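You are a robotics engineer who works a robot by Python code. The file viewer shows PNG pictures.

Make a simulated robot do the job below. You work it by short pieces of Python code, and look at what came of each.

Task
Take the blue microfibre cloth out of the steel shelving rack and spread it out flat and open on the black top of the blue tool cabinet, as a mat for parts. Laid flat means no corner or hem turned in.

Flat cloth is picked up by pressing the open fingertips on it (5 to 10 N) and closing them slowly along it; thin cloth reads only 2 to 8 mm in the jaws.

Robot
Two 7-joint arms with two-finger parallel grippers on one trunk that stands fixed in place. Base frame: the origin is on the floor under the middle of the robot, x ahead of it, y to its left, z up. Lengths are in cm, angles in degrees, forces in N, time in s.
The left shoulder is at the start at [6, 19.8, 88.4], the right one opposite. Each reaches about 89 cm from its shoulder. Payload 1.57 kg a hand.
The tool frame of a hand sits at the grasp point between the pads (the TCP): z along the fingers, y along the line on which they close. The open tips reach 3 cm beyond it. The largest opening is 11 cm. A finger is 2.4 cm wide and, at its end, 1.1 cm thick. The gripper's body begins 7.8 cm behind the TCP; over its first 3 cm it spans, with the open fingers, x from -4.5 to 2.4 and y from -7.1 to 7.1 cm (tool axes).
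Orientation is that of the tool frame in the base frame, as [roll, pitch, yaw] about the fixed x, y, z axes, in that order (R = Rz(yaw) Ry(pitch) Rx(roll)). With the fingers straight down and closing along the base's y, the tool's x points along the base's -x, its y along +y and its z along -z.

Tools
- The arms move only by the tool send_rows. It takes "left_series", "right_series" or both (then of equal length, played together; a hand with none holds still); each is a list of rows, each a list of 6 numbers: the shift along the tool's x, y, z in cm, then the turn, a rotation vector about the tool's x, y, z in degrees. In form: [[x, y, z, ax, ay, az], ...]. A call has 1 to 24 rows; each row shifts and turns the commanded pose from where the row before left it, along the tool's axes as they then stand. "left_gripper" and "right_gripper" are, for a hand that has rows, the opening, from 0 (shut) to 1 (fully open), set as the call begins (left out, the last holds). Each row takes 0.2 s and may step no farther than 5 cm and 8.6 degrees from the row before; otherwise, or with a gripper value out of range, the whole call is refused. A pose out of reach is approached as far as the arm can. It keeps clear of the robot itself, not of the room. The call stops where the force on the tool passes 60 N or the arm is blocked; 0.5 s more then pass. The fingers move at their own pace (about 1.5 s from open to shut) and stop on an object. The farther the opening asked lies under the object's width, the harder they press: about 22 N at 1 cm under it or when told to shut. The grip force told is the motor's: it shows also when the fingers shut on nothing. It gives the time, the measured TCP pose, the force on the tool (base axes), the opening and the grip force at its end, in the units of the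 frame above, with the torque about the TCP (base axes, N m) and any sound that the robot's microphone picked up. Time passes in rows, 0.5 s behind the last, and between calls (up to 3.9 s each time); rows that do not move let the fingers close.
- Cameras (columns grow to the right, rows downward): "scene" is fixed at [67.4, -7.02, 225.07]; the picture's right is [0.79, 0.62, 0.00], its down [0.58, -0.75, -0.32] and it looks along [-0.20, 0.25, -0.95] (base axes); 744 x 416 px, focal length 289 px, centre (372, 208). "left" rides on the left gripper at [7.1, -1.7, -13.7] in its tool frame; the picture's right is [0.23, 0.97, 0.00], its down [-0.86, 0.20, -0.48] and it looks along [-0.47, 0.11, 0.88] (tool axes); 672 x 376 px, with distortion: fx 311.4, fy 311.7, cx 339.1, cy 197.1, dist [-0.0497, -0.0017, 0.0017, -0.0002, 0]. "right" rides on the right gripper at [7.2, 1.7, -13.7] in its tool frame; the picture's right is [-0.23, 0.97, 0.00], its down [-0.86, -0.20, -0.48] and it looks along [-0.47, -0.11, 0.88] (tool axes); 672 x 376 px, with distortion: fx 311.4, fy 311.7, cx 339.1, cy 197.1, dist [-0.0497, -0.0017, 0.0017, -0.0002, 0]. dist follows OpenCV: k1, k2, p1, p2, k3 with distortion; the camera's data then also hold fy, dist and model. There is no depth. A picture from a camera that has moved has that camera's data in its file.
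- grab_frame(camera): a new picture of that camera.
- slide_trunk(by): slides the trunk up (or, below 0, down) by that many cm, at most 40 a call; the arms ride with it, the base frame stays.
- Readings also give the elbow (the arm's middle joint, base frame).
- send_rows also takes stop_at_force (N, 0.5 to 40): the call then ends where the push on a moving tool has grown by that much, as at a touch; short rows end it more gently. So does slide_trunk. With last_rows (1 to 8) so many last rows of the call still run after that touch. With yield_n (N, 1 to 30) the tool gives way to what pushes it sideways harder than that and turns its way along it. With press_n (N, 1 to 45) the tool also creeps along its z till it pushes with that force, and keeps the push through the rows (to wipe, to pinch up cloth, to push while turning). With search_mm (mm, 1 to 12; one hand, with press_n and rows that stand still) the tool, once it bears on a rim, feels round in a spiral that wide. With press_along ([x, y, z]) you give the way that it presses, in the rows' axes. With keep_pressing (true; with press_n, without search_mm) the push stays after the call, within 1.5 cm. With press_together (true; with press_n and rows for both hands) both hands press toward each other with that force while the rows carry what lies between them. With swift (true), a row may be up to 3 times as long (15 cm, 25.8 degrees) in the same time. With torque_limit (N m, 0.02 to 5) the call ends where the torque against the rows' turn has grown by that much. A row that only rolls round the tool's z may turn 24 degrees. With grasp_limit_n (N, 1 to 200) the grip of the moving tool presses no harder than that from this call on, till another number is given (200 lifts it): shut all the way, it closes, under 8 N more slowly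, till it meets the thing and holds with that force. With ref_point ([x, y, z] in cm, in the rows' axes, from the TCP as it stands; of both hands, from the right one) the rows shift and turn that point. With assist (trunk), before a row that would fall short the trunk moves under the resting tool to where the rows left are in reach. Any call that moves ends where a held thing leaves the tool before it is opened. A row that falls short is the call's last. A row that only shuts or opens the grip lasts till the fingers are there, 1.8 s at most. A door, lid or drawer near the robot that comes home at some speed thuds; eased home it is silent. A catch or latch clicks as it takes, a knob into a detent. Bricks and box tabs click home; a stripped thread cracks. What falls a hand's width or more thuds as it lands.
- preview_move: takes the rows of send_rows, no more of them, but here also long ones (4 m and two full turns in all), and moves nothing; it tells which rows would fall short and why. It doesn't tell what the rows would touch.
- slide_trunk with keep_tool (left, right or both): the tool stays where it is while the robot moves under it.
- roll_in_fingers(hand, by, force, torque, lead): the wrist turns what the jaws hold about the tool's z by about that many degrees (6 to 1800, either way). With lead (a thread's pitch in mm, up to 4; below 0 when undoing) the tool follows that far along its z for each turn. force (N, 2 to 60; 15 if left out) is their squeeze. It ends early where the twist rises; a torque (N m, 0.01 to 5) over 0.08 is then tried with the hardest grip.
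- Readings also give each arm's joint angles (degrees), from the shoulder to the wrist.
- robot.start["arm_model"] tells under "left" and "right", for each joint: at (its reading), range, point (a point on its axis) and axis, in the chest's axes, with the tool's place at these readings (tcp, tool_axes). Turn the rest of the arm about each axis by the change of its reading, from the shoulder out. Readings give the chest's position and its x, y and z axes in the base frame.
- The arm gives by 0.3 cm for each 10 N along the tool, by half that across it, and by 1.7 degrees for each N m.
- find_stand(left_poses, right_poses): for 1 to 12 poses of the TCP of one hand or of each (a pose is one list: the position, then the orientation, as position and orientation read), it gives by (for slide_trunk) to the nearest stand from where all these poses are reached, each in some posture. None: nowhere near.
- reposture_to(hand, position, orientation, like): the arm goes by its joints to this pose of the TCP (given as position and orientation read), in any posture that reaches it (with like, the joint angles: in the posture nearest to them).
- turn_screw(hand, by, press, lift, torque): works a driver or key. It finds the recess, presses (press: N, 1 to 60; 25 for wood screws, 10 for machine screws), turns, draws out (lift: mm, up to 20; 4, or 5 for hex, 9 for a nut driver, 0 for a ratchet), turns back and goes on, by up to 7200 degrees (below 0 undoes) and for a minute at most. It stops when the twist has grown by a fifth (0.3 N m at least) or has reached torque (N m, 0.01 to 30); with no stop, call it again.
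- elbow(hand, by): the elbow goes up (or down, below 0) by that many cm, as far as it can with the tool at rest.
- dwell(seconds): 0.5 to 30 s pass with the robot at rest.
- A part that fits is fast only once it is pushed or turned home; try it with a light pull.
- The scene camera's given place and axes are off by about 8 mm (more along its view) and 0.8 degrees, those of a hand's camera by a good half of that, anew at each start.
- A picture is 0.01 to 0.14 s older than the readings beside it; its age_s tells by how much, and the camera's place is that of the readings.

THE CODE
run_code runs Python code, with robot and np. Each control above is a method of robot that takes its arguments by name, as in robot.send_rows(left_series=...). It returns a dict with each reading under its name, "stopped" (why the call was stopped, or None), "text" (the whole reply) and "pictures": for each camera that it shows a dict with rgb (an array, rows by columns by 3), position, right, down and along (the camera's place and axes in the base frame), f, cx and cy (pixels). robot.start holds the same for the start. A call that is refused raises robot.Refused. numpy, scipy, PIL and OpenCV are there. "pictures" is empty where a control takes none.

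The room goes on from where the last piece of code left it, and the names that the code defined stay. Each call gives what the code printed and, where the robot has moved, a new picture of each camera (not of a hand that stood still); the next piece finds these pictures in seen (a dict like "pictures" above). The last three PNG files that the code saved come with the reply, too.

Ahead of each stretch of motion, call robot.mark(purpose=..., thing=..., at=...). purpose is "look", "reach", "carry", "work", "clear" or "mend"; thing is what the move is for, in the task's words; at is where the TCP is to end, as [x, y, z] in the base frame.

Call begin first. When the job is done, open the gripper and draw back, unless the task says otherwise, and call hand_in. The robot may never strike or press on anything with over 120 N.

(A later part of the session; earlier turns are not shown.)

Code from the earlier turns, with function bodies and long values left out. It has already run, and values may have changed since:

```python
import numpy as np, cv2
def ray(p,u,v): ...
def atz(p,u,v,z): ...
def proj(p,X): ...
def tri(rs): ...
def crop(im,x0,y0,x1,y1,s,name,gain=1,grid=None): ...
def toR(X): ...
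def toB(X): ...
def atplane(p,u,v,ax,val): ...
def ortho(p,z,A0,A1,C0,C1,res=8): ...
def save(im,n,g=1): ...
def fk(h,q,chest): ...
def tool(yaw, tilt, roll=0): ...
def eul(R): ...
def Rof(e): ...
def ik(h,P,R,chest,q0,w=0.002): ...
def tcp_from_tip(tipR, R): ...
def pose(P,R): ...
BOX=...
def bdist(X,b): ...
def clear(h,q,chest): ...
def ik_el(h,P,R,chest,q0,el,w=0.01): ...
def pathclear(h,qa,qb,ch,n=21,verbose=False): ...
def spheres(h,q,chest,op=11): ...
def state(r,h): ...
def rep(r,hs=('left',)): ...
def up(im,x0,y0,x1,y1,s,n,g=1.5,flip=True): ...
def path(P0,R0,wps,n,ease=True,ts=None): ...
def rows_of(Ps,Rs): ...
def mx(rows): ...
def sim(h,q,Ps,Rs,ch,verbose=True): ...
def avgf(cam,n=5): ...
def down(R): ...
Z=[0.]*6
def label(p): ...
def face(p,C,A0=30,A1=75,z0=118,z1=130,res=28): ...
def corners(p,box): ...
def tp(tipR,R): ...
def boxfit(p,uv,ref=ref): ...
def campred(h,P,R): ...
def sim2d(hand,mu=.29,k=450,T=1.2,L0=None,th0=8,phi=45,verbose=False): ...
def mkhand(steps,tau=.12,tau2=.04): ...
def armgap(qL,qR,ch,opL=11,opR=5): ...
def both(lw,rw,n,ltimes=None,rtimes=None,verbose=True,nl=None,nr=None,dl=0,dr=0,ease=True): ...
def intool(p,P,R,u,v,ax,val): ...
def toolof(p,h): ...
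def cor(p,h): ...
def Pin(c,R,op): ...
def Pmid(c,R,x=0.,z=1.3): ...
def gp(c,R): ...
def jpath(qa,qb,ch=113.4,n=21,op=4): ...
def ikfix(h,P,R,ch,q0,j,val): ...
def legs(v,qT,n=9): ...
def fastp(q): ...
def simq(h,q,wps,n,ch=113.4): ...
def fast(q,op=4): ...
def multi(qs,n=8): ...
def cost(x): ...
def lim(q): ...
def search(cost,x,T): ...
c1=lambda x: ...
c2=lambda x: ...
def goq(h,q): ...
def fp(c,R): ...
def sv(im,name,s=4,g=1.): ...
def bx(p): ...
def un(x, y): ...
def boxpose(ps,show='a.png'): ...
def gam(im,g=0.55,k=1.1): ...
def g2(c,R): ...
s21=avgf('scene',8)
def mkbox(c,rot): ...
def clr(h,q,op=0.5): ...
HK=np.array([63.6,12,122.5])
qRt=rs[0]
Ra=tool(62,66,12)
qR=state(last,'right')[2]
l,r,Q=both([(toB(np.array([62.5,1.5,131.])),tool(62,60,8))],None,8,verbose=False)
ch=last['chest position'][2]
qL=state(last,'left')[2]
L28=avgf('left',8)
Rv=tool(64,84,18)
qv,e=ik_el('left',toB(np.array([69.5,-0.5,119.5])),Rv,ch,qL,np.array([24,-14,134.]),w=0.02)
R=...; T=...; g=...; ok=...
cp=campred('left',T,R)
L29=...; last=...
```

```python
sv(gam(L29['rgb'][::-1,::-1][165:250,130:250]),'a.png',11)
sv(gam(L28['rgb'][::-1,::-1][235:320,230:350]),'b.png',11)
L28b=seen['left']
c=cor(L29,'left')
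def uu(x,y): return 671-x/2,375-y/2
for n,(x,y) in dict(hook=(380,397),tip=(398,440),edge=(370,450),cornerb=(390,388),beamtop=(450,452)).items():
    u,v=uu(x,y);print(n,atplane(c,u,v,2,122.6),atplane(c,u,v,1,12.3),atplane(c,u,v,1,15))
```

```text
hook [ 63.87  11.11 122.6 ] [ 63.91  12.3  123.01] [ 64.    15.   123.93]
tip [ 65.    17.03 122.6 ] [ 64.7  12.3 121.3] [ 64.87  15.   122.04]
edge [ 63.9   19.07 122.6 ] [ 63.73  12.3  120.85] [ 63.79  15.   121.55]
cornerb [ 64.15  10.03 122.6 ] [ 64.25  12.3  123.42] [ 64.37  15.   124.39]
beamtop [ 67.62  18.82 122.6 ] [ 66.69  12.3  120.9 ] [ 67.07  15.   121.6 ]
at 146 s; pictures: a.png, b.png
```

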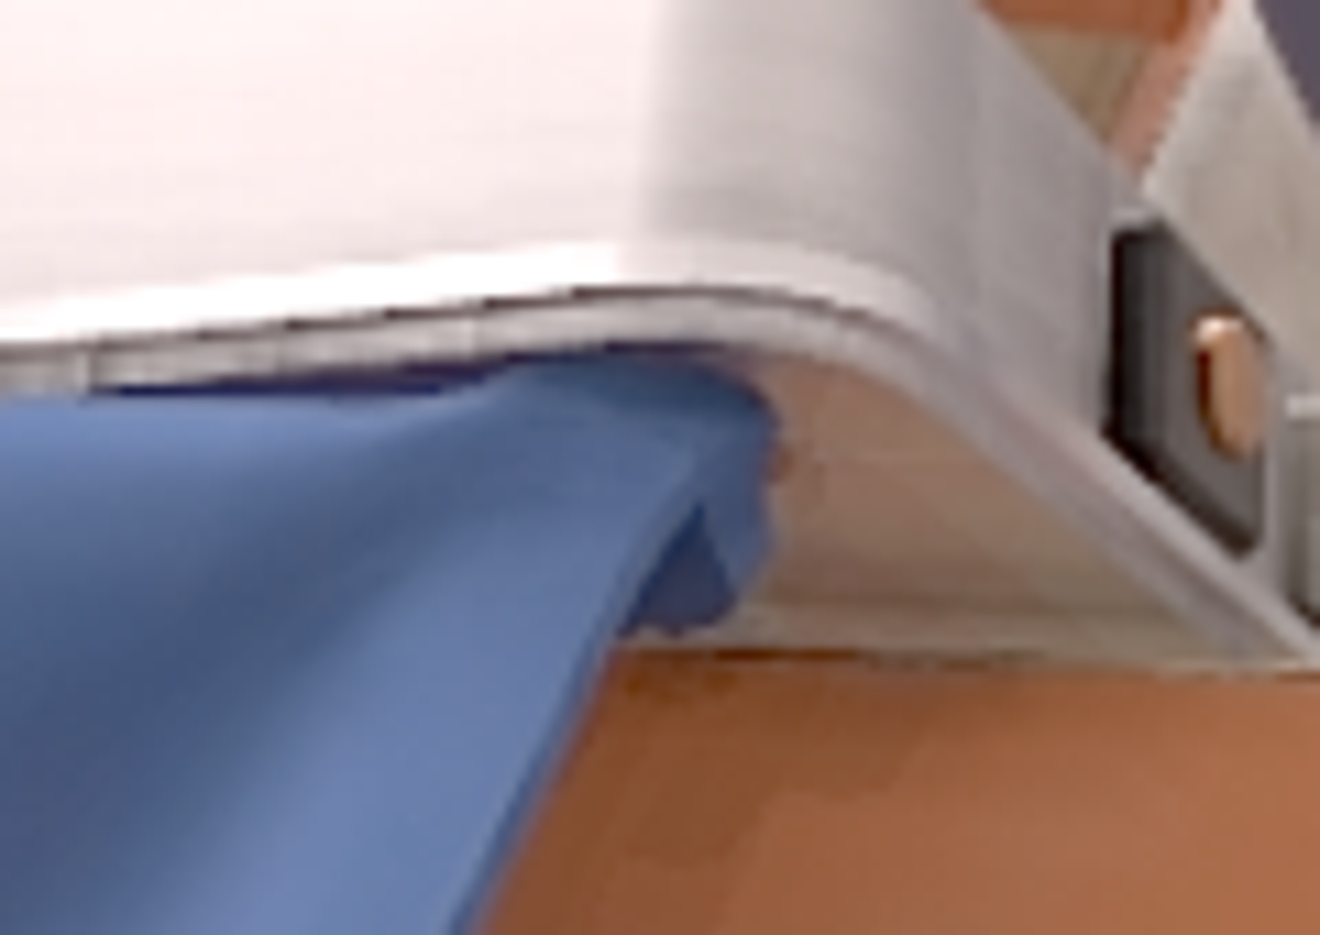

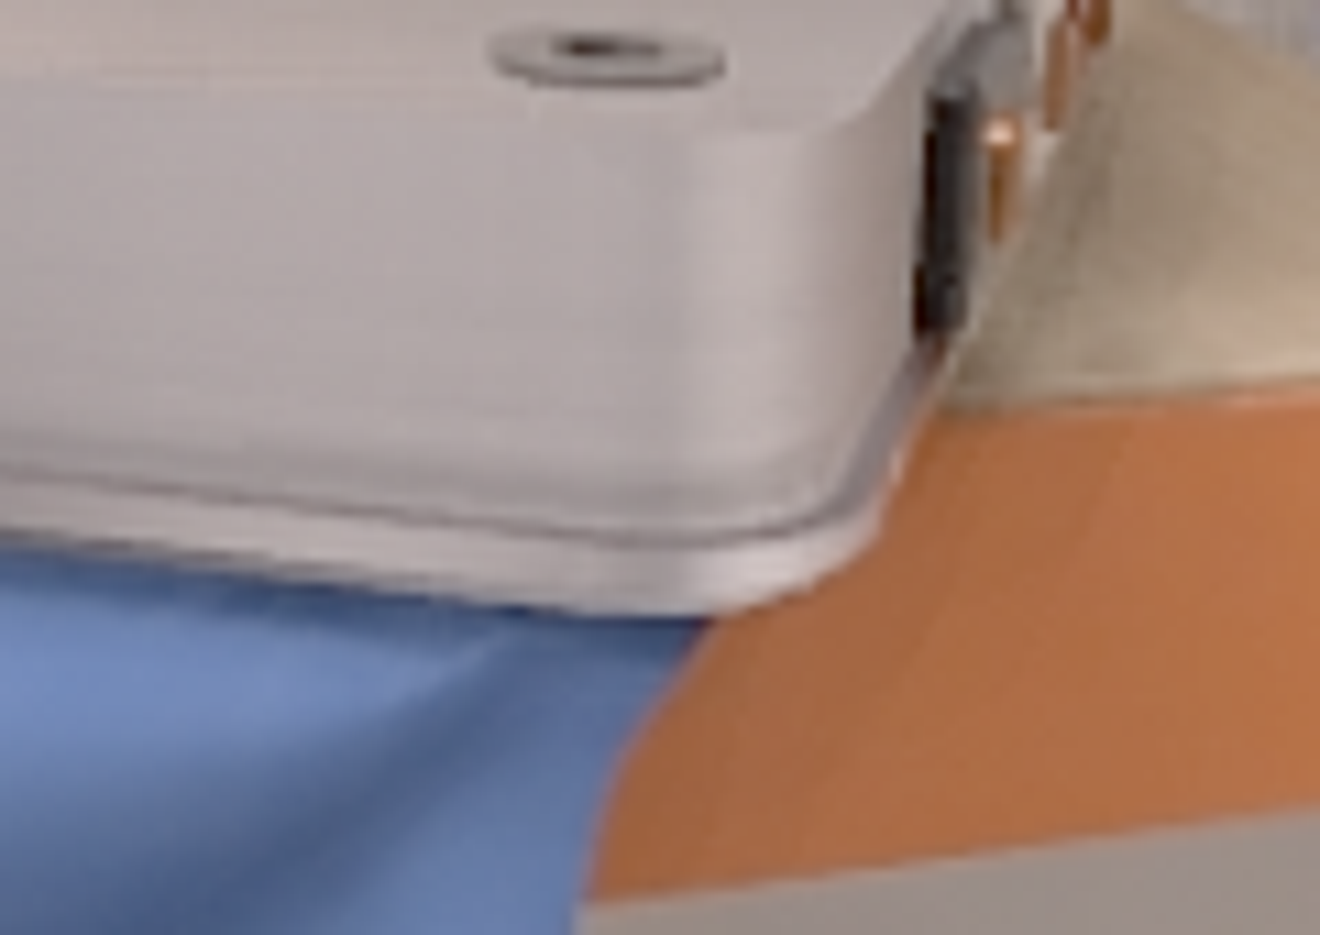

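```python
ch=last['chest position'][2]
Rb=tool(26,44,185)
rw=[(g2((61,7.5,96.5),Rb),Rb),(g2((61.5,7.3,89.3),Rb),Rb)]
l,r,Q=both(None,rw,14,verbose=False)
qL=state(last,'left')[2]
for q,e,P in Q['right'][1::2]: print(toR(P).round(1),q.round(0),round(e,1),clr('right',q),armgap(qL,q,ch,3,1))
print(mx(r),robot.preview_move(right_series=r)['text'])
```

```text
[54.4  5.7 98.6] [-14.  99.  74.  94.  46. -57.  60.] 0.0 [(6.7, 'postF', 'body'), (6.8, 'cab', 'body')] (6.1, 'upper', 'wrist')
[56.9  6.3 98.3] [-19.  99.  75.  84.  55. -56.  50.] 0.0 [(7.4, 'cab', 'body'), (7.9, 'postF', 'body')] (7.0, 'elbow', 'elbow')
[58.7  6.6 97.9] [-23. 100.  77.  74.  62. -56.  40.] 0.0 [(7.7, 'cab', 'body'), (9.3, 'postF', 'body')] (6.1, 'elbow', 'elbow')
[59.2  6.6 97.1] [-24. 101.  77.  70.  65. -56.  36.] 0.0 [(7.4, 'cab', 'body'), (9.9, 'postF', 'body')] (6.1, 'elbow', 'elbow')
[59.4  6.5 95.1] [-24. 103.  76.  70.  64. -54.  36.] 0.0 [(6.5, 'cab', 'body'), (9.7, 'hand', 'elbow')] (7.4, 'elbow', 'elbow')
[59.5  6.4 92.2] [-23. 105.  74.  70.  61. -51.  38.] 0.0 [(5.3, 'cab', 'body'), (7.6, 'hand', 'elbow')] (9.4, 'elbow', 'elbow')
[59.5  6.4 90.4] [-22. 106.  73.  69.  60. -50.  38.] 0.0 [(4.6, 'cab', 'body'), (6.4, 'hand', 'elbow')] (10.6, 'elbow', 'elbow')
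(np.float64(1.4), np.float64(2.4)) every row is in reach
at 146 s; pictures: scene
```

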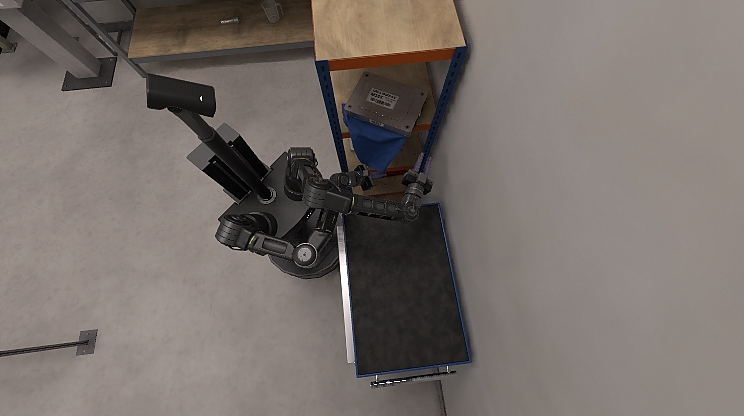

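```python
robot.mark(purpose='mend',thing='blue microfibre cloth',at=[float(x) for x in rw[-1][0]])
last=robot.send_rows(right_series=r)
rep(last,('right',));print('FR',toR(np.array(last['right_ft_force'])))
L30=avgf('left',12);sv(gam(L30['rgb'][::-1,::-1][150:290,90:270]),'a.png',7.5)
d=robot.dwell(seconds=0.5) if False else None
```

```text
right TCP [59.66  6.82 92.91] z [ 0.66  0.33 -0.68] y [ 0.39 -0.92 -0.07] elbow [ 20.22 -25.33 111.56] [-22.3 102.1  69.7  72.   60.8 -46.   42.2] F [-3.2, 3.3, 43.1] op 0.05 22.4 [(5.1, 'cab', 'body'), (5.8, 'shelf2', 'fing'), (8.4, 'hand', 'elbow')]
stopped None chest 113.49 t 149.3
FR [ 0.07  4.6  43.1 ]
at 150 s; pictures: scene, right, a.png
```

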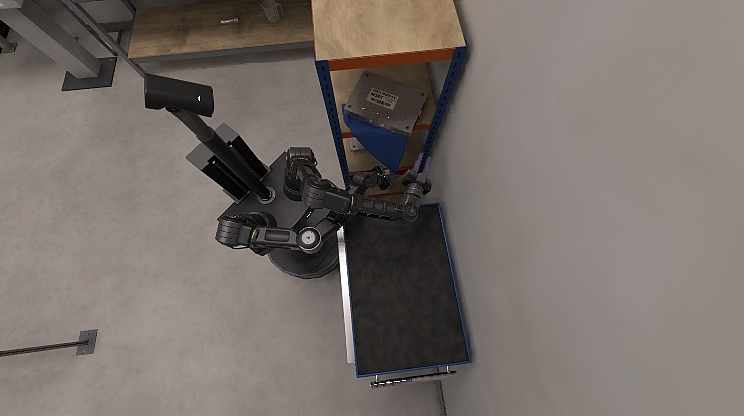

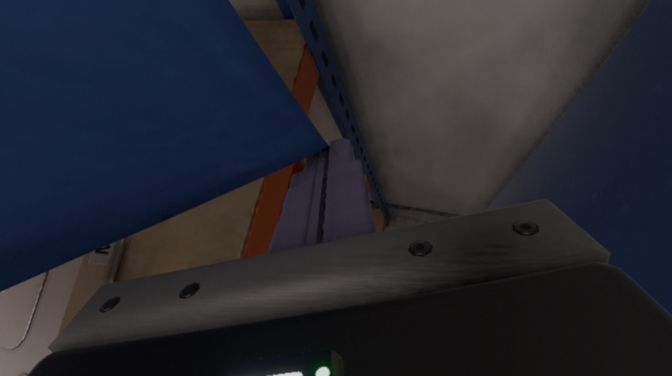

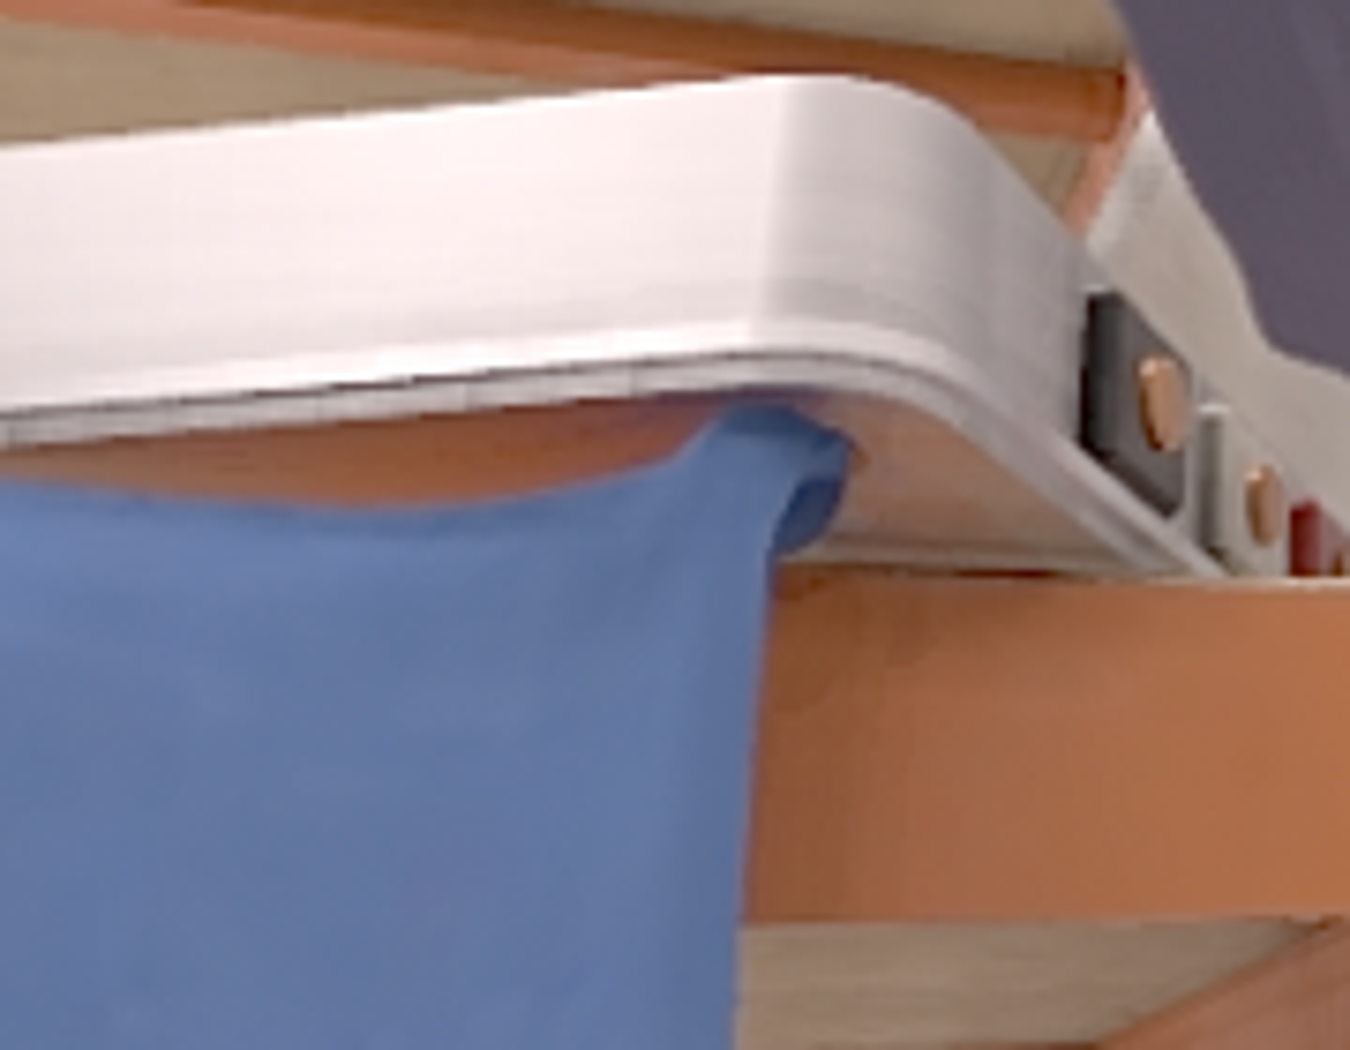

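```python
def shift(h,v,n,hold=0,R=None):
    R=state(last,h)[1] if R is None else R
    d=R.T@toB(np.array(v,float))/n
    return [[float(x) for x in d]+[0,0,0]]*n+[Z]*hold
last=robot.send_rows(right_series=shift('right',(0,0,-2.2),6,6,Rb))
rep(last,('right',));print('FR',toR(np.array(last['right_ft_force'])))
L31=avgf('left',12);sv(gam(L31['rgb'][::-1,::-1][150:290,90:270]),'a.png',7.5)
```

```text
right TCP [59.5   6.41 88.65] z [ 0.63  0.31 -0.71] y [ 0.38 -0.92 -0.07] elbow [ 20.12 -24.71 110.31] [-23.5 103.6  65.9  69.2  62.1 -44.1  42.3] F [-2.6, -1.7, 7.8] op 0.03 21.2 [(2.5, 'shelf2', 'fing'), (4.4, 'cab', 'body'), (6.8, 'hand', 'elbow')]
stopped None chest 113.37 t 152.0
FR [-3.04  0.64  7.8 ]
at 153 s; pictures: scene, right, a.png
```

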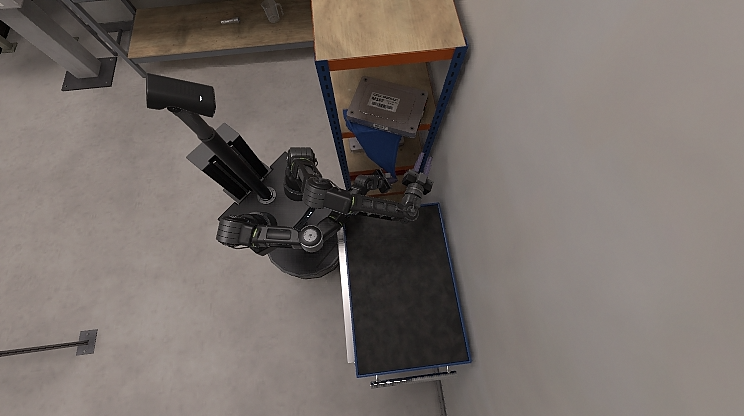

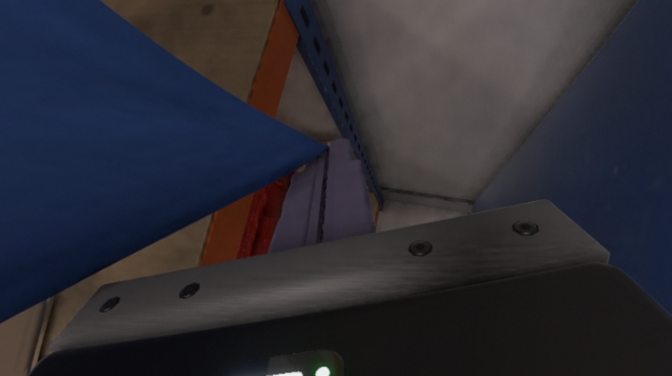

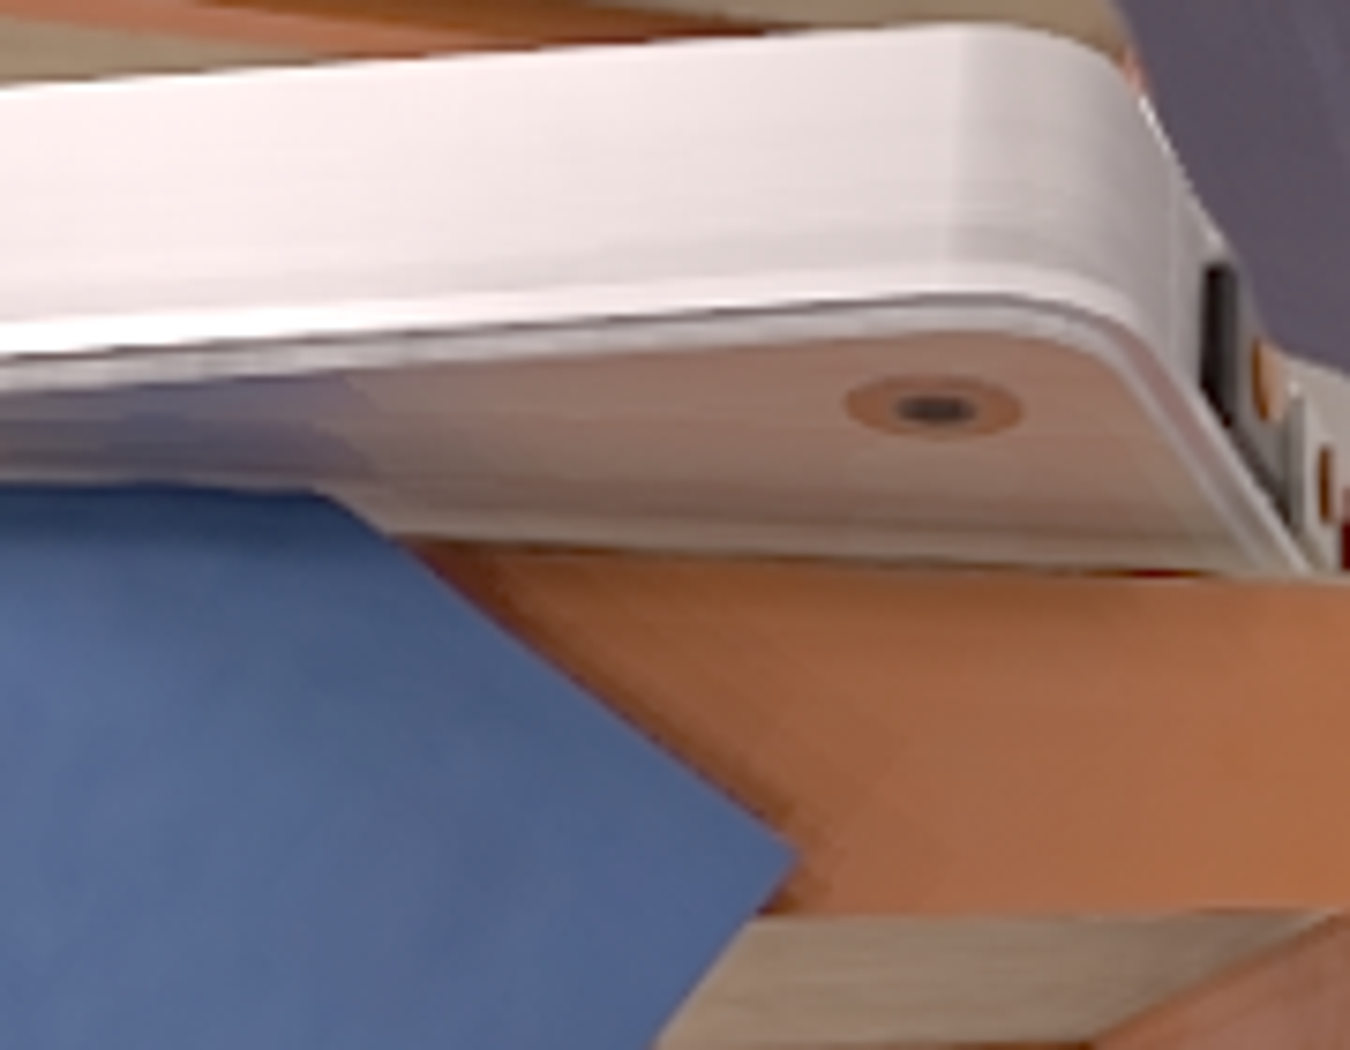

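```python
s22=avgf('scene',12);boxpose(s22)
sv(gam(L31['rgb'][::-1,::-1]),'b.png',2)
def holes(ps,guess):
    im=ortho(ps,125.8,28,84,0,56,14).astype(float).mean(2);out=[]
    for A,C in guess:
        x,y=int((A-28)*14),int((56-C)*14);w=cv2.GaussianBlur(im,(0,0),4)[y-22:y+22,x-22:x+22]
        j,i=np.unravel_index(w.argmin(),w.shape);out.append((28+(x-22+i)/14,56-(y-22+j)/14))
    return np.array(out)
print(holes(s21,[(42.8,25.8),(64.6,13.2),(73.4,28.3),(51.4,41)]))
```

```text
[[42.79 25.86]
 [64.71 13.14]
 [73.5  28.36]
 [51.57 41.14]]
at 155 s; pictures: a.png, b.png
```

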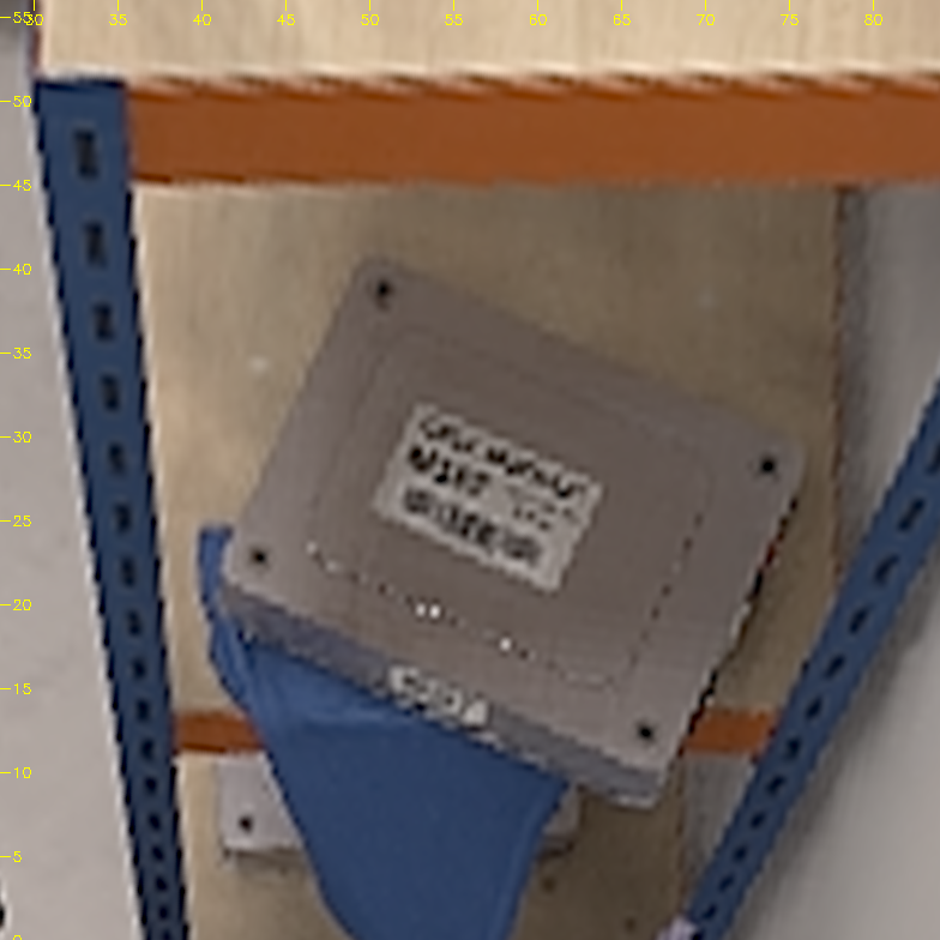

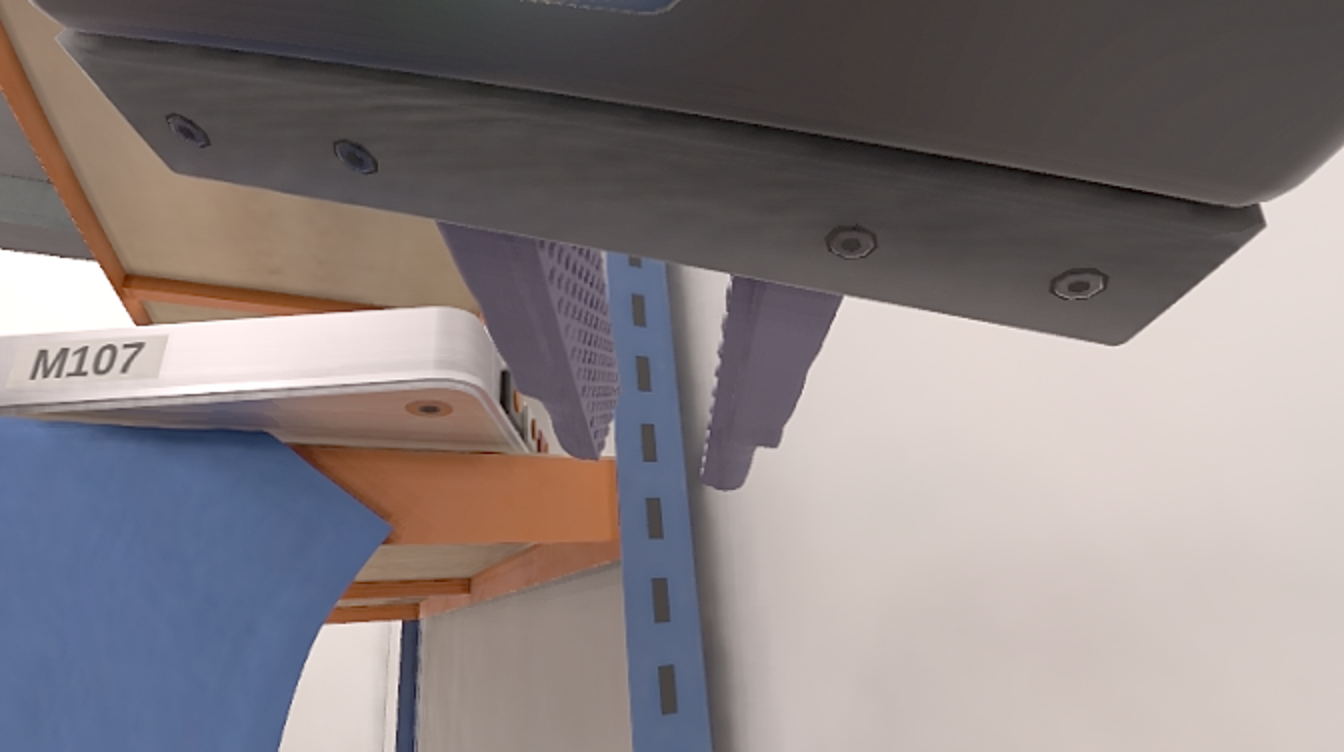

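```python
def boxstate(ps,guess):
    H=holes(ps,guess)-np.array([0.3,1.0]);c=H.mean(0);v=(H[1]-H[0])+(H[2]-H[3]);return c,np.degrees(np.arctan2(v[1],v[0])),H
def bpt(c,rot,x,y):
    a=np.radians(rot);return np.array([c[0]+x*np.cos(a)-y*np.sin(a),c[1]+x*np.sin(a)+y*np.cos(a)])
def hguess(c,rot): return [bpt(c,rot,x,y)+np.array([.3,1]) for x,y in ((-12.6,-8.7),(12.6,-8.7),(12.6,8.7),(-12.6,8.7))]
bc,brot,H=boxstate(s22,[(43.4,22.9),(66.3,12.4),(73.6,28.2),(50.7,38.7)]);print(bc,brot,H,np.linalg.norm(H[1]-H[0]),np.linalg.norm(H[2]-H[1]))
boxd=mkbox(bc,brot);ch=last['chest position'][2]
c0=cor(L31,'left');print('face top edge',[atplane(c0,*uu(x,y),2,126.0) for x,y in ((100,331),(250,319),(400,308))],'label', [atplane(c0,*uu(x,y),2,122.6) for x,y in ((100,407),(250,397),(400,389))])
def arc(a,back=0): return np.r_[bpt(H[0],a,23.4,-2-back),125.1]
Ra=tool(68,58,0)
print(arc(brot),arc(5))
l,r,Q=both([(toB(np.array([65.5,0.5,123.5])),tool(66,70,8)),(fp(arc(brot,2.0),Ra),Ra)],None,7,verbose=False)
qR=state(last,'right')[2]
for q,e,P in Q['left']: print(toR(P).round(1),q.round(0),round(e,1),clr('left',q,1),armgap(q,qR,ch,1,1))
print(mx(l))
```

```text
[58.29 24.55] -24.497640198777333 [[43.13 21.86]
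 [66.13 11.36]
 [73.41 27.29]
 [50.49 37.71]] 25.283393759541063 17.51573636499943
face top edge [array([ 53.3 ,  15.61, 126.  ]), array([ 58.89,  12.86, 126.  ]), array([ 64.24,  10.28, 126.  ])] label [array([ 54.24,  14.68, 122.6 ]), array([ 59.44,  12.21, 122.6 ]), array([ 64.47,  10.09, 122.6 ])]
[ 63.59  10.33 125.1 ] [ 66.61  21.9  125.1 ]
[ 68.9  -0.7 120.3] [-43.  61. -78.  84. -44.  75.  91.] 0.0 [(4.9, 'wall', 'fing'), (5.5, 'box', 'fing')] (11.3, 'elbow', 'elbow')
[ 67.6  -0.7 121.6] [-45.  57. -80.  85. -42.  76.  91.] 0.0 [(5.1, 'box', 'fing'), (6.2, 'wall', 'body')] (12.9, 'upper', 'elbow')
[ 66.3  -0.2 122.8] [-49.  54. -81.  86. -40.  77.  92.] 0.0 [(4.7, 'box', 'fing'), (7.2, 'wall', 'body')] (14.3, 'upper', 'elbow')
[ 65.2   0.8 123.7] [-52.  50. -83.  87. -39.  78.  92.] 0.0 [(4.2, 'box', 'fing'), (8.1, 'wall', 'body')] (15.6, 'upper', 'elbow')
[ 63.9   2.3 124.6] [-56.  46. -87.  89. -37.  78.  93.] 0.0 [(3.5, 'box', 'fing'), (9.2, 'wall', 'body')] (16.8, 'upper', 'elbow')
[ 62.4   4.3 125.3] [-61.  42. -91.  92. -37.  79.  94.] 0.0 [(2.4, 'box', 'fing'), (7.6, 'shelf', 'fing')] (17.5, 'fing', 'cam')
[ 61.6   5.6 125.7] [-64.  40. -95.  93. -36.  79.  95.] 0.0 [(1.6, 'box', 'fing'), (6.4, 'shelf', 'fing')] (17.8, 'fing', 'cam')
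(np.float64(2.6), np.float64(5.3))
at 155 s; pictures: none, as the robot has not moved
```

```python
qL=state(last,'left')[2]
Ra=tool(68,58,0)
qa,e=ik_el('left',fp(arc(brot,3.0),Ra),Ra,ch,qL,np.array([24,-20,124.]),w=0.02);print(qa.round(0),e)
for s in np.linspace(0,1,9):
    q=qL+(qa-qL)*s;T,R,p,_=fk('left',q,ch);print(toR(T).round(1),toR(p[3]).round(0),clr('left',q,2.7),armgap(q,qR,ch,3,1))
q=qa
for a,y in ((brot,68),(-15,70),(-5,72),(5,74)):
    R=tool(y,58);q,e=ik('left',fp(arc(a),R),R,ch,q,w=0.01);print(a,q.round(0),round(e,2),toR(fk('left',q,ch)[2][3]).round(0),clear('left',q,ch),armgap(q,qR,ch,3,1))
```

```text
[ -44.   87. -132.   93.   26.   76.   48.] 0.00012491146019196555
[ 69.4  -0.5 119.6] [ 28. -14. 131.] [(3.7, 'wall', 'fing'), (5.1, 'box', 'fing')] (10.2, 'elbow', 'elbow')
[ 67.7   2.4 119.7] [ 27. -15. 130.] [(2.6, 'box', 'fing'), (5.1, 'wall', 'body')] (9.6, 'elbow', 'elbow')
[ 66.1   4.6 120. ] [ 27. -15. 129.] [(1.5, 'box', 'fing'), (5.8, 'wall', 'body')] (8.8, 'elbow', 'elbow')
[ 64.5   6.1 120.4] [ 27. -16. 129.] [(0.9, 'box', 'fing'), (5.1, 'shelf', 'fing')] (7.8, 'elbow', 'elbow')
[ 63.2   7.  121. ] [ 26. -17. 128.] [(0.5, 'box', 'fing'), (4.3, 'shelf', 'fing')] (6.8, 'elbow', 'elbow')
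[ 62.3   7.3 121.8] [ 26. -17. 127.] [(0.3, 'box', 'fing'), (4.0, 'shelf', 'fing')] (5.7, 'elbow', 'elbow')
[ 61.6   7.  122.7] [ 25. -18. 126.] [(0.2, 'box', 'fing'), (4.4, 'shelf', 'fing')] (4.6, 'elbow', 'elbow')
[ 61.3   6.1 124. ] [ 24. -19. 125.] [(1.0, 'box', 'fing'), (5.3, 'shelf', 'fing')] (3.4, 'elbow', 'elbow')
[ 61.2   4.7 125.7] [ 24. -19. 124.] [(2.5, 'box', 'fing'), (7.0, 'shelf', 'fing')] (2.3, 'elbow', 'elbow')
-24.497640198777333 [ -41.   85. -131.   94.   27.   72.   47.] 0.0 [ 25. -19. 124.] [(3.1, 'shelf', 'fing'), (5.8, 'postB', 'fing'), (6.9, 'wall', 'fing')] (3.1, 'elbow', 'elbow')
-15 [ -37.   82. -131.   93.   27.   70.   46.] 0.0 [ 28. -18. 125.] [(1.1, 'shelf', 'fing'), (1.8, 'postB', 'fing'), (5.2, 'wall', 'fing')] (4.0, 'elbow', 'elbow')
-5 [ -33.   79. -131.   92.   27.   67.   45.] 0.0 [ 30. -16. 126.] [(-0.5, 'postB', 'fing'), (1.0, 'shelf', 'fing'), (4.0, 'wall', 'fing')] (5.1, 'elbow', 'elbow')
5 [ -29.   76. -130.   92.   27.   64.   44.] 0.0 [ 32. -15. 126.] [(-1.0, 'postB', 'fing'), (1.0, 'shelf', 'fing'), (3.5, 'wall', 'fing')] (6.1, 'elbow', 'elbow')
at 155 s; pictures: none, as the robot has not moved
```

```python
qa,e=ik_el('left',fp(arc(brot,6.0),Ra),Ra,ch,qL,np.array([24,-17,128.]),w=0.02);print(qa.round(0),e)
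cs=[]
for s in np.linspace(0,1,9):
    q=qL+(qa-qL)*s;cs.append((clr('left',q,2.7)[0][0],armgap(q,qR,ch,3,1)[0]))
print(cs)
if min(c[0] for c in cs)>1.2:
    robot.mark(purpose='mend',thing='battery module on the cloth',at=[float(x) for x in fp(arc(5),tool(74,58))])
    last=goq('left',qa);rep(last,('left',))
    ch=last['chest position'][2]
    lw=[(fp(arc(a),tool(y,58)),tool(y,58)) for a,y in ((brot,68),(-15,70),(-5,72),(5,74))]
    l,r,Q=both(lw,None,20,verbose=False)
    for q,e,P in Q['left'][::3]: print(toR(P).round(1),q.round(0),round(e,1),clr('left',q,1),armgap(q,qR,ch,1,1))
    print(robot.preview_move(left_series=l)['text'])
    L32=avgf('left',4)
```

```text
[ -52.   81. -123.   92.   14.   76.   59.] 0.0019850466734603026
[(3.7, 10.2), (3.3, 9.9), (2.6, 9.6), (2.3, 9.2), (2.3, 8.6), (2.5, 8.0), (3.1, 7.4), (4.2, 6.8), (5.5, 6.2)]
left TCP [ 59.93   1.93 125.7 ] z [ 0.32  0.79 -0.53] y [-0.93  0.37  0.  ] elbow [ 20.13 -17.78 127.86] [ -52.4   80.1 -122.3   91.8   12.9   75.9   60.3] F [0.1, 0.5, -0.4] op 2.7 0.1 [(8.2, 'shelf', 'fing'), (9.5, 'wall', 'fing'), (10.8, 'postF', 'upper')]
stopped None chest 113.39 t 157.0
[ 60.1   2.3 125.7] [ -52.   80. -122.   92.   13.   75.   60.] 0.0 [(5.2, 'box', 'fing'), (9.6, 'shelf', 'fing')] (6.8, 'elbow', 'elbow')
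[ 61.    4.4 125.7] [ -51.   78. -123.   93.   13.   72.   59.] 0.0 [(2.8, 'box', 'fing'), (7.5, 'shelf', 'fing')] (7.4, 'elbow', 'elbow')
[ 62.4   7.3 125.7] [ -48.   76. -123.   94.   12.   69.   57.] 0.0 [(-0.3, 'box', 'fing'), (4.8, 'shelf', 'fing')] (8.1, 'elbow', 'elbow')
[ 63.8  10.1 125.7] [ -45.   74. -123.   93.   12.   67.   57.] 0.0 [(-2.9, 'box', 'fing'), (2.4, 'shelf', 'fing')] (8.8, 'elbow', 'elbow')
[ 64.9  13.  125.7] [ -41.   72. -122.   92.   12.   65.   56.] 0.0 [(-2.9, 'box', 'fing'), (1.0, 'shelf', 'fing')] (9.3, 'upper', 'elbow')
[ 65.5  16.1 125.7] [ -38.   69. -123.   92.   12.   63.   55.] 0.0 [(-2.9, 'box', 'fing'), (1.0, 'shelf', 'fing')] (9.6, 'upper', 'elbow')
[ 65.7  18.4 125.7] [ -36.   68. -123.   92.   12.   61.   55.] 0.0 [(-2.9, 'box', 'fing'), (1.0, 'shelf', 'fing')] (10.0, 'upper', 'elbow')
every row is in reach
at 157 s; pictures: scene, left
```

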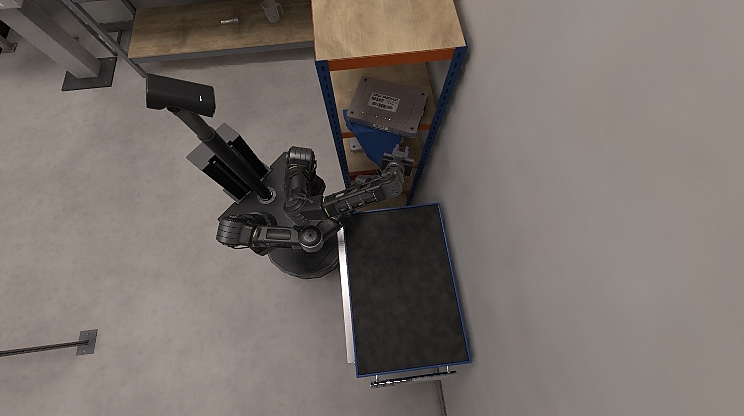

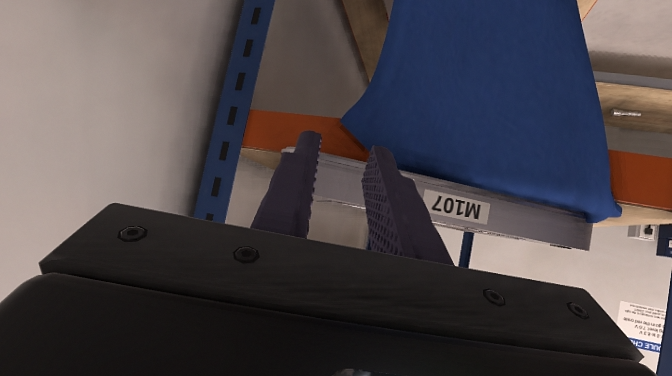

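```python
last=robot.send_rows(left_series=l,left_gripper=0.05,stop_at_force=20)
rep(last,('left','right'))
print('FL',toR(np.array(last['left_ft_force'])),'FR',toR(np.array(last['right_ft_force'])))
s23=avgf('scene',10);boxpose(s23)
```

```text
left TCP [ 65.97  18.44 125.69] z [ 0.24  0.81 -0.53] y [-0.96  0.28 -0.01] elbow [ 29.18 -13.42 130.93] [ -36.6   67.3 -122.3   92.4   10.7   60.7   55.6] F [6.6, -2.0, 1.3] op 0.49 0.1 [(-1.0, 'postB', 'fing'), (1.0, 'shelf', 'fing'), (3.5, 'wall', 'fing')]
right TCP [59.45  6.48 88.47] z [ 0.63  0.31 -0.72] y [ 0.38 -0.92 -0.06] elbow [ 20.61 -24.57 110.42] [-23.5 103.6  65.8  69.1  62.1 -44.1  42.4] F [-2.5, -0.7, 5.6] op 0.03 21.3 [(2.6, 'shelf2', 'fing'), (4.3, 'cab', 'body'), (6.8, 'hand', 'elbow')]
stopped None chest 113.46 t 164.8
FL [ 3.25 -6.08  1.3 ] FR [-2.26  1.27  5.6 ]
at 165 s; pictures: scene, left, a.png
```

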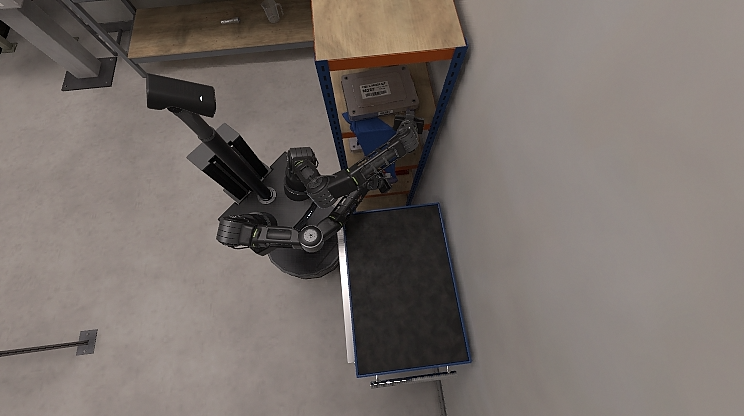

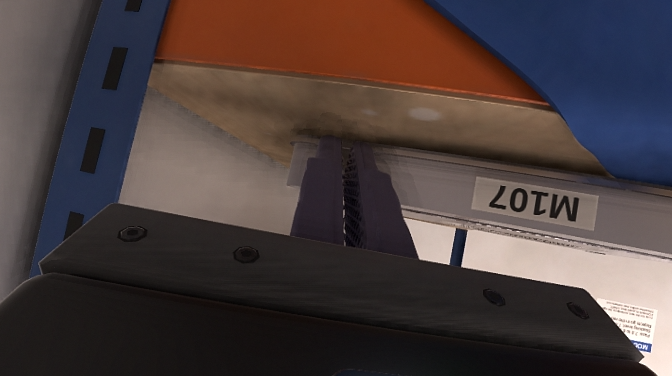

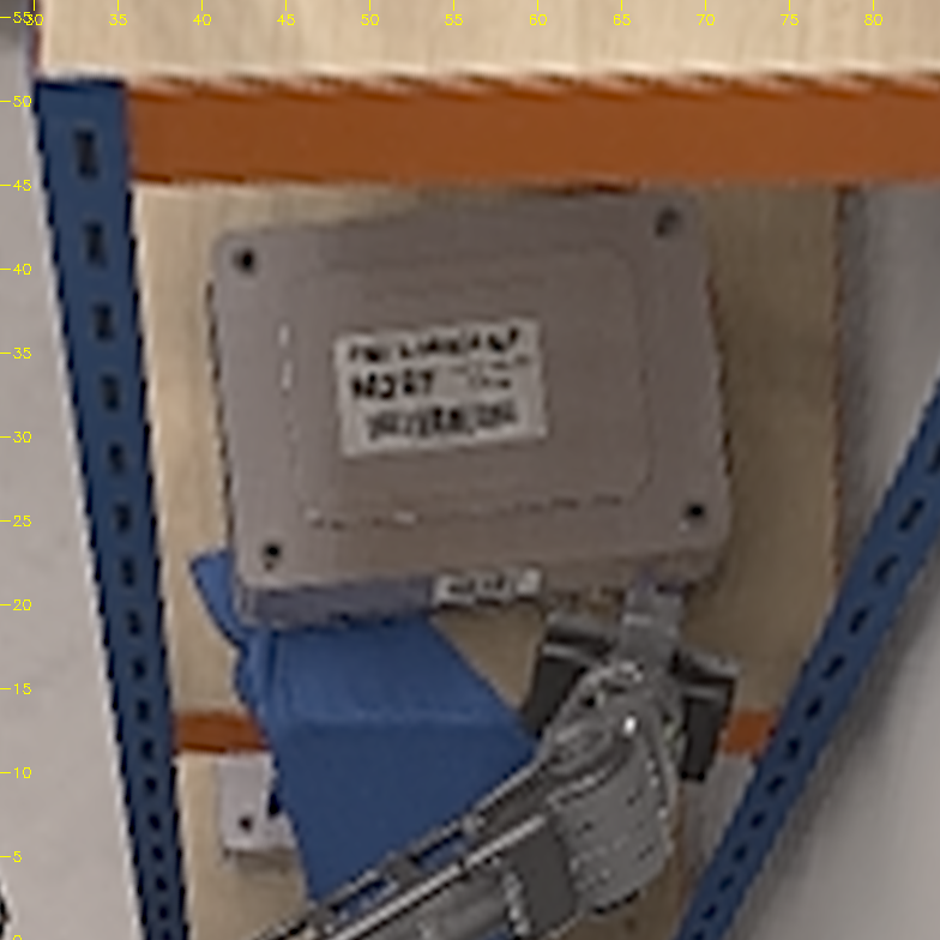

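```python
bc,brot,H=boxstate(s23,[(44.1,23.1),(69.3,25.5),(67.7,42.8),(42.5,40.5)]);print(bc,brot,H[0]);boxd=mkbox(bc,brot)
ch=last['chest position'][2];qR=state(last,'right')[2];qL=state(last,'left')[2]
for yaw,tilt in ((20,48),(18,58),(22,68)):
    print('--',yaw,tilt);q=qR
    for G in ((59,6.5,82),(57,6,77),(54,6,71),(52,6,65)):
        R=tool(yaw,tilt,183);q,e=ik('right',g2(G,R),R,ch,q,w=0.01)
        print(G,q.round(0),round(e,2),toR(fk('right',q,ch)[2][3]).round(0),clr('right',q))
```

```text
[55.68 32.02] 5.444178159717802 [43.91 22.14]
-- 20 48
(59, 6.5, 82) [-17. 110.  62.  78.  39. -46.  60.] 0.02 [ 19. -26. 106.] [(-0.9, 'cab', 'fore'), (1.7, 'hand', 'elbow')]
(57, 6, 77) [-14. 114.  59.  79.  31. -44.  65.] 0.01 [ 18. -27. 103.] [(-2.7, 'cab', 'fore'), (-1.3, 'hand', 'fore')]
(54, 6, 71) [-12. 117.  51.  79.  22. -41.  76.] 0.01 [ 18. -27. 101.] [(-0.9, 'hand', 'fore'), (-0.7, 'cab', 'fore')]
(52, 6, 65) [-19. 117.  39.  74.  14. -36.  95.] 0.02 [ 18. -24. 102.] [(-0.8, 'hand', 'elbow'), (0.6, 'cab', 'fore')]
-- 18 58
(59, 6.5, 82) [-11. 117.  63.  82.  17. -45.  71.] 0.03 [ 18. -27. 102.] [(-2.1, 'cab', 'fore'), (-1.1, 'hand', 'fore')]
(57, 6, 77) [-10. 117.  54.  82.   9. -43.  82.] 0.01 [ 17. -28. 101.] [(-1.1, 'hand', 'fore'), (-0.8, 'cab', 'fore')]
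(54, 6, 71) [-13. 117.  43.  81.  -0. -42. 100.] 0.02 [ 18. -27. 101.] [(0.1, 'hand', 'elbow'), (1.2, 'cab', 'fore')]
(52, 6, 65) [-24. 117.  30.  74.  -6. -42. 124.] 0.03 [ 19. -23. 102.] [(-0.3, 'hand', 'elbow'), (2.4, 'cab', 'fore')]
-- 22 68
(59, 6.5, 82) [ -7. 117.  56.  83.  -4. -36.  87.] 0.06 [ 17. -29. 101.] [(-2.0, 'cab', 'fore'), (-2.0, 'hand', 'fore')]
(57, 6, 77) [ -8. 117.  47.  81. -14. -37. 102.] 0.02 [ 17. -29. 100.] [(-0.9, 'hand', 'fore'), (-0.7, 'cab', 'fore')]
(54, 6, 71) [-14. 117.  35.  78. -24. -41. 122.] 0.02 [ 17. -27. 101.] [(0.4, 'hand', 'fore'), (1.4, 'cab', 'fore')]
(52, 6, 65) [-34. 117.  16.  70. -21. -50. 152.] 0.08 [ 19. -19. 103.] [(-0.3, 'hand', 'elbow'), (2.6, 'cab', 'body')]
at 165 s; pictures: none, as the robot has not moved
```

```python
def clr(h,q,op=0.5,c=None):
    o=spheres(h,q,ch if c is None else c,op);X=toR(np.array([s[0] for s in o]));r=np.array([s[1] for s in o]);res=[]
    for n,b in list(BOX.items())+[('box',None)]:
        d=(boxd(X) if b is None else bdist(X,b))-r;i=d.argmin();res.append((round(float(d[i]),1),n,o[i][2]))
    return sorted(res)[:2]
BOX['cab']=((33.0,-78,0),(79.5,-10.3,97.9));BOX['rack']=((33.3,14.8,0),(79,130,85.2))
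for yaw,tilt in ((10,40),(10,52),(22,40),(22,52)):
    print('--',yaw,tilt);q=qR
    for G in ((54,6,85),(50,6,80),(48,6,76),(43,6,71),(40,6,65)):
        R=tool(yaw,tilt,183);q,e=ik('right',g2(G,R),R,ch,q,w=0.01)
        q2,e2=ik_el('right',g2(G,R),R,ch,q,np.array([16,-22,112.]),w=0.02)
        print(G,q.round(0),round(e,2),toR(fk('right',q,ch)[2][3]).round(0),clr('right',q)[0],'| up',toR(fk('right',q2,ch)[2][3]).round(0),clr('right',q2)[0],armgap(qL,q2,ch,1,1)[0])
```

```text
-- 10 40
(54, 6, 85) [-21. 103.  63.  87.  48. -62.  72.] 0.02 [ 20. -26. 110.] (3.9, 'postF', 'body') | up [ 20. -26. 112.] (3.9, 'postF', 'body') 8.3
(50, 6, 80) [-17. 106.  57.  94.  40. -63.  80.] 0.01 [ 20. -27. 108.] (2.4, 'cab', 'fore') | up [ 20. -26. 113.] (3.0, 'postF', 'body') 9.1
(48, 6, 76) [-16. 109.  53.  95.  34. -63.  84.] 0.0 [ 19. -27. 106.] (1.9, 'cab', 'fore') | up [ 21. -24. 113.] (2.6, 'postF', 'body') 9.6
(43, 6, 71) [-13. 113.  46. 100.  25. -65.  92.] 0.01 [ 18. -28. 103.] (2.0, 'hand', 'elbow') | up [ 21. -23. 112.] (2.6, 'postF', 'body') 10.5
(40, 6, 65) [-14. 117.  38.  97.  18. -62. 101.] 0.01 [ 18. -26. 101.] (3.0, 'hand', 'elbow') | up [ 21. -20. 109.] (2.7, 'hand', 'elbow') 11.2
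-- 10 52
(54, 6, 85) [-14. 110.  62.  94.  25. -63.  79.] 0.03 [ 19. -28. 105.] (2.0, 'cab', 'fore') | up [ 20. -26. 113.] (3.6, 'postF', 'body') 9.1
(50, 6, 80) [-10. 114.  56.  99.  16. -65.  85.] 0.01 [ 17. -29. 103.] (1.8, 'hand', 'elbow') | up [ 21. -25. 113.] (2.9, 'postF', 'body') 9.8
(48, 6, 76) [ -8. 117.  51.  99.  11. -65.  89.] 0.0 [ 17. -29. 101.] (2.3, 'hand', 'elbow') | up [ 21. -24. 112.] (2.9, 'postF', 'body') 10.5
(43, 6, 71) [ -9. 117.  40. 102.   4. -67. 102.] 0.01 [ 17. -28. 100.] (3.2, 'postF', 'body') | up [ 21. -22. 111.] (3.2, 'postF', 'body') 11.0
(40, 6, 65) [-19. 117.  30.  97.   2. -66. 119.] 0.02 [ 18. -25. 101.] (3.7, 'hand', 'elbow') | up [ 21. -19. 107.] (3.0, 'hand', 'elbow') 11.9
-- 22 40
(54, 6, 85) [-17. 101.  62.  88.  54. -53.  57.] 0.02 [ 19. -28. 110.] (4.1, 'cab', 'body') | up [ 20. -28. 113.] (4.1, 'cab', 'body') 9.6
(50, 6, 80) [-12. 105.  57.  95.  44. -54.  65.] 0.01 [ 19. -30. 107.] (1.0, 'cab', 'fore') | up [ 20. -28. 114.] (2.4, 'cab', 'fore') 9.9
(48, 6, 76) [-10. 108.  53.  97.  37. -53.  69.] 0.0 [ 18. -30. 105.] (0.6, 'cab', 'fore') | up [ 20. -26. 114.] (1.3, 'cab', 'fore') 10.3
(43, 6, 71) [ -5. 113.  46. 102.  26. -55.  76.] 0.01 [ 16. -31. 102.] (2.7, 'hand', 'elbow') | up [ 21. -25. 114.] (3.5, 'cab', 'fore') 10.6
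(40, 6, 65) [ -4. 117.  39.  99.  16. -53.  84.] 0.01 [ 15. -30.  99.] (4.3, 'hand', 'elbow') | up [ 21. -22. 111.] (2.7, 'hand', 'elbow') 11.1
-- 22 52
(54, 6, 85) [ -7. 109.  62.  96.  30. -52.  65.] 0.03 [ 17. -31. 105.] (0.3, 'cab', 'fore') | up [ 19. -29. 115.] (2.5, 'cab', 'fore') 10.3
(50, 6, 80) [ -1. 113.  56. 101.  19. -53.  70.] 0.01 [ 16. -32. 101.] (1.2, 'hand', 'fore') | up [ 20. -27. 115.] (1.5, 'cab', 'fore') 10.5
(48, 6, 76) [  2. 117.  51. 101.  12. -52.  73.] 0.0 [ 14. -32.  99.] (2.7, 'hand', 'fore') | up [ 20. -26. 114.] (2.3, 'cab', 'fore') 10.5
(43, 6, 71) [  2. 117.  40. 104.   2. -53.  86.] 0.01 [ 14. -32.  98.] (3.7, 'cab', 'body') | up [ 21. -23. 113.] (3.7, 'cab', 'body') 10.7
(40, 6, 65) [ -5. 117.  30.  99.  -7. -53. 104.] 0.02 [ 15. -30.  99.] (4.9, 'cab', 'body') | up [ 21. -21. 109.] (2.1, 'hand', 'elbow') 11.8
at 165 s; pictures: none, as the robot has not moved
```

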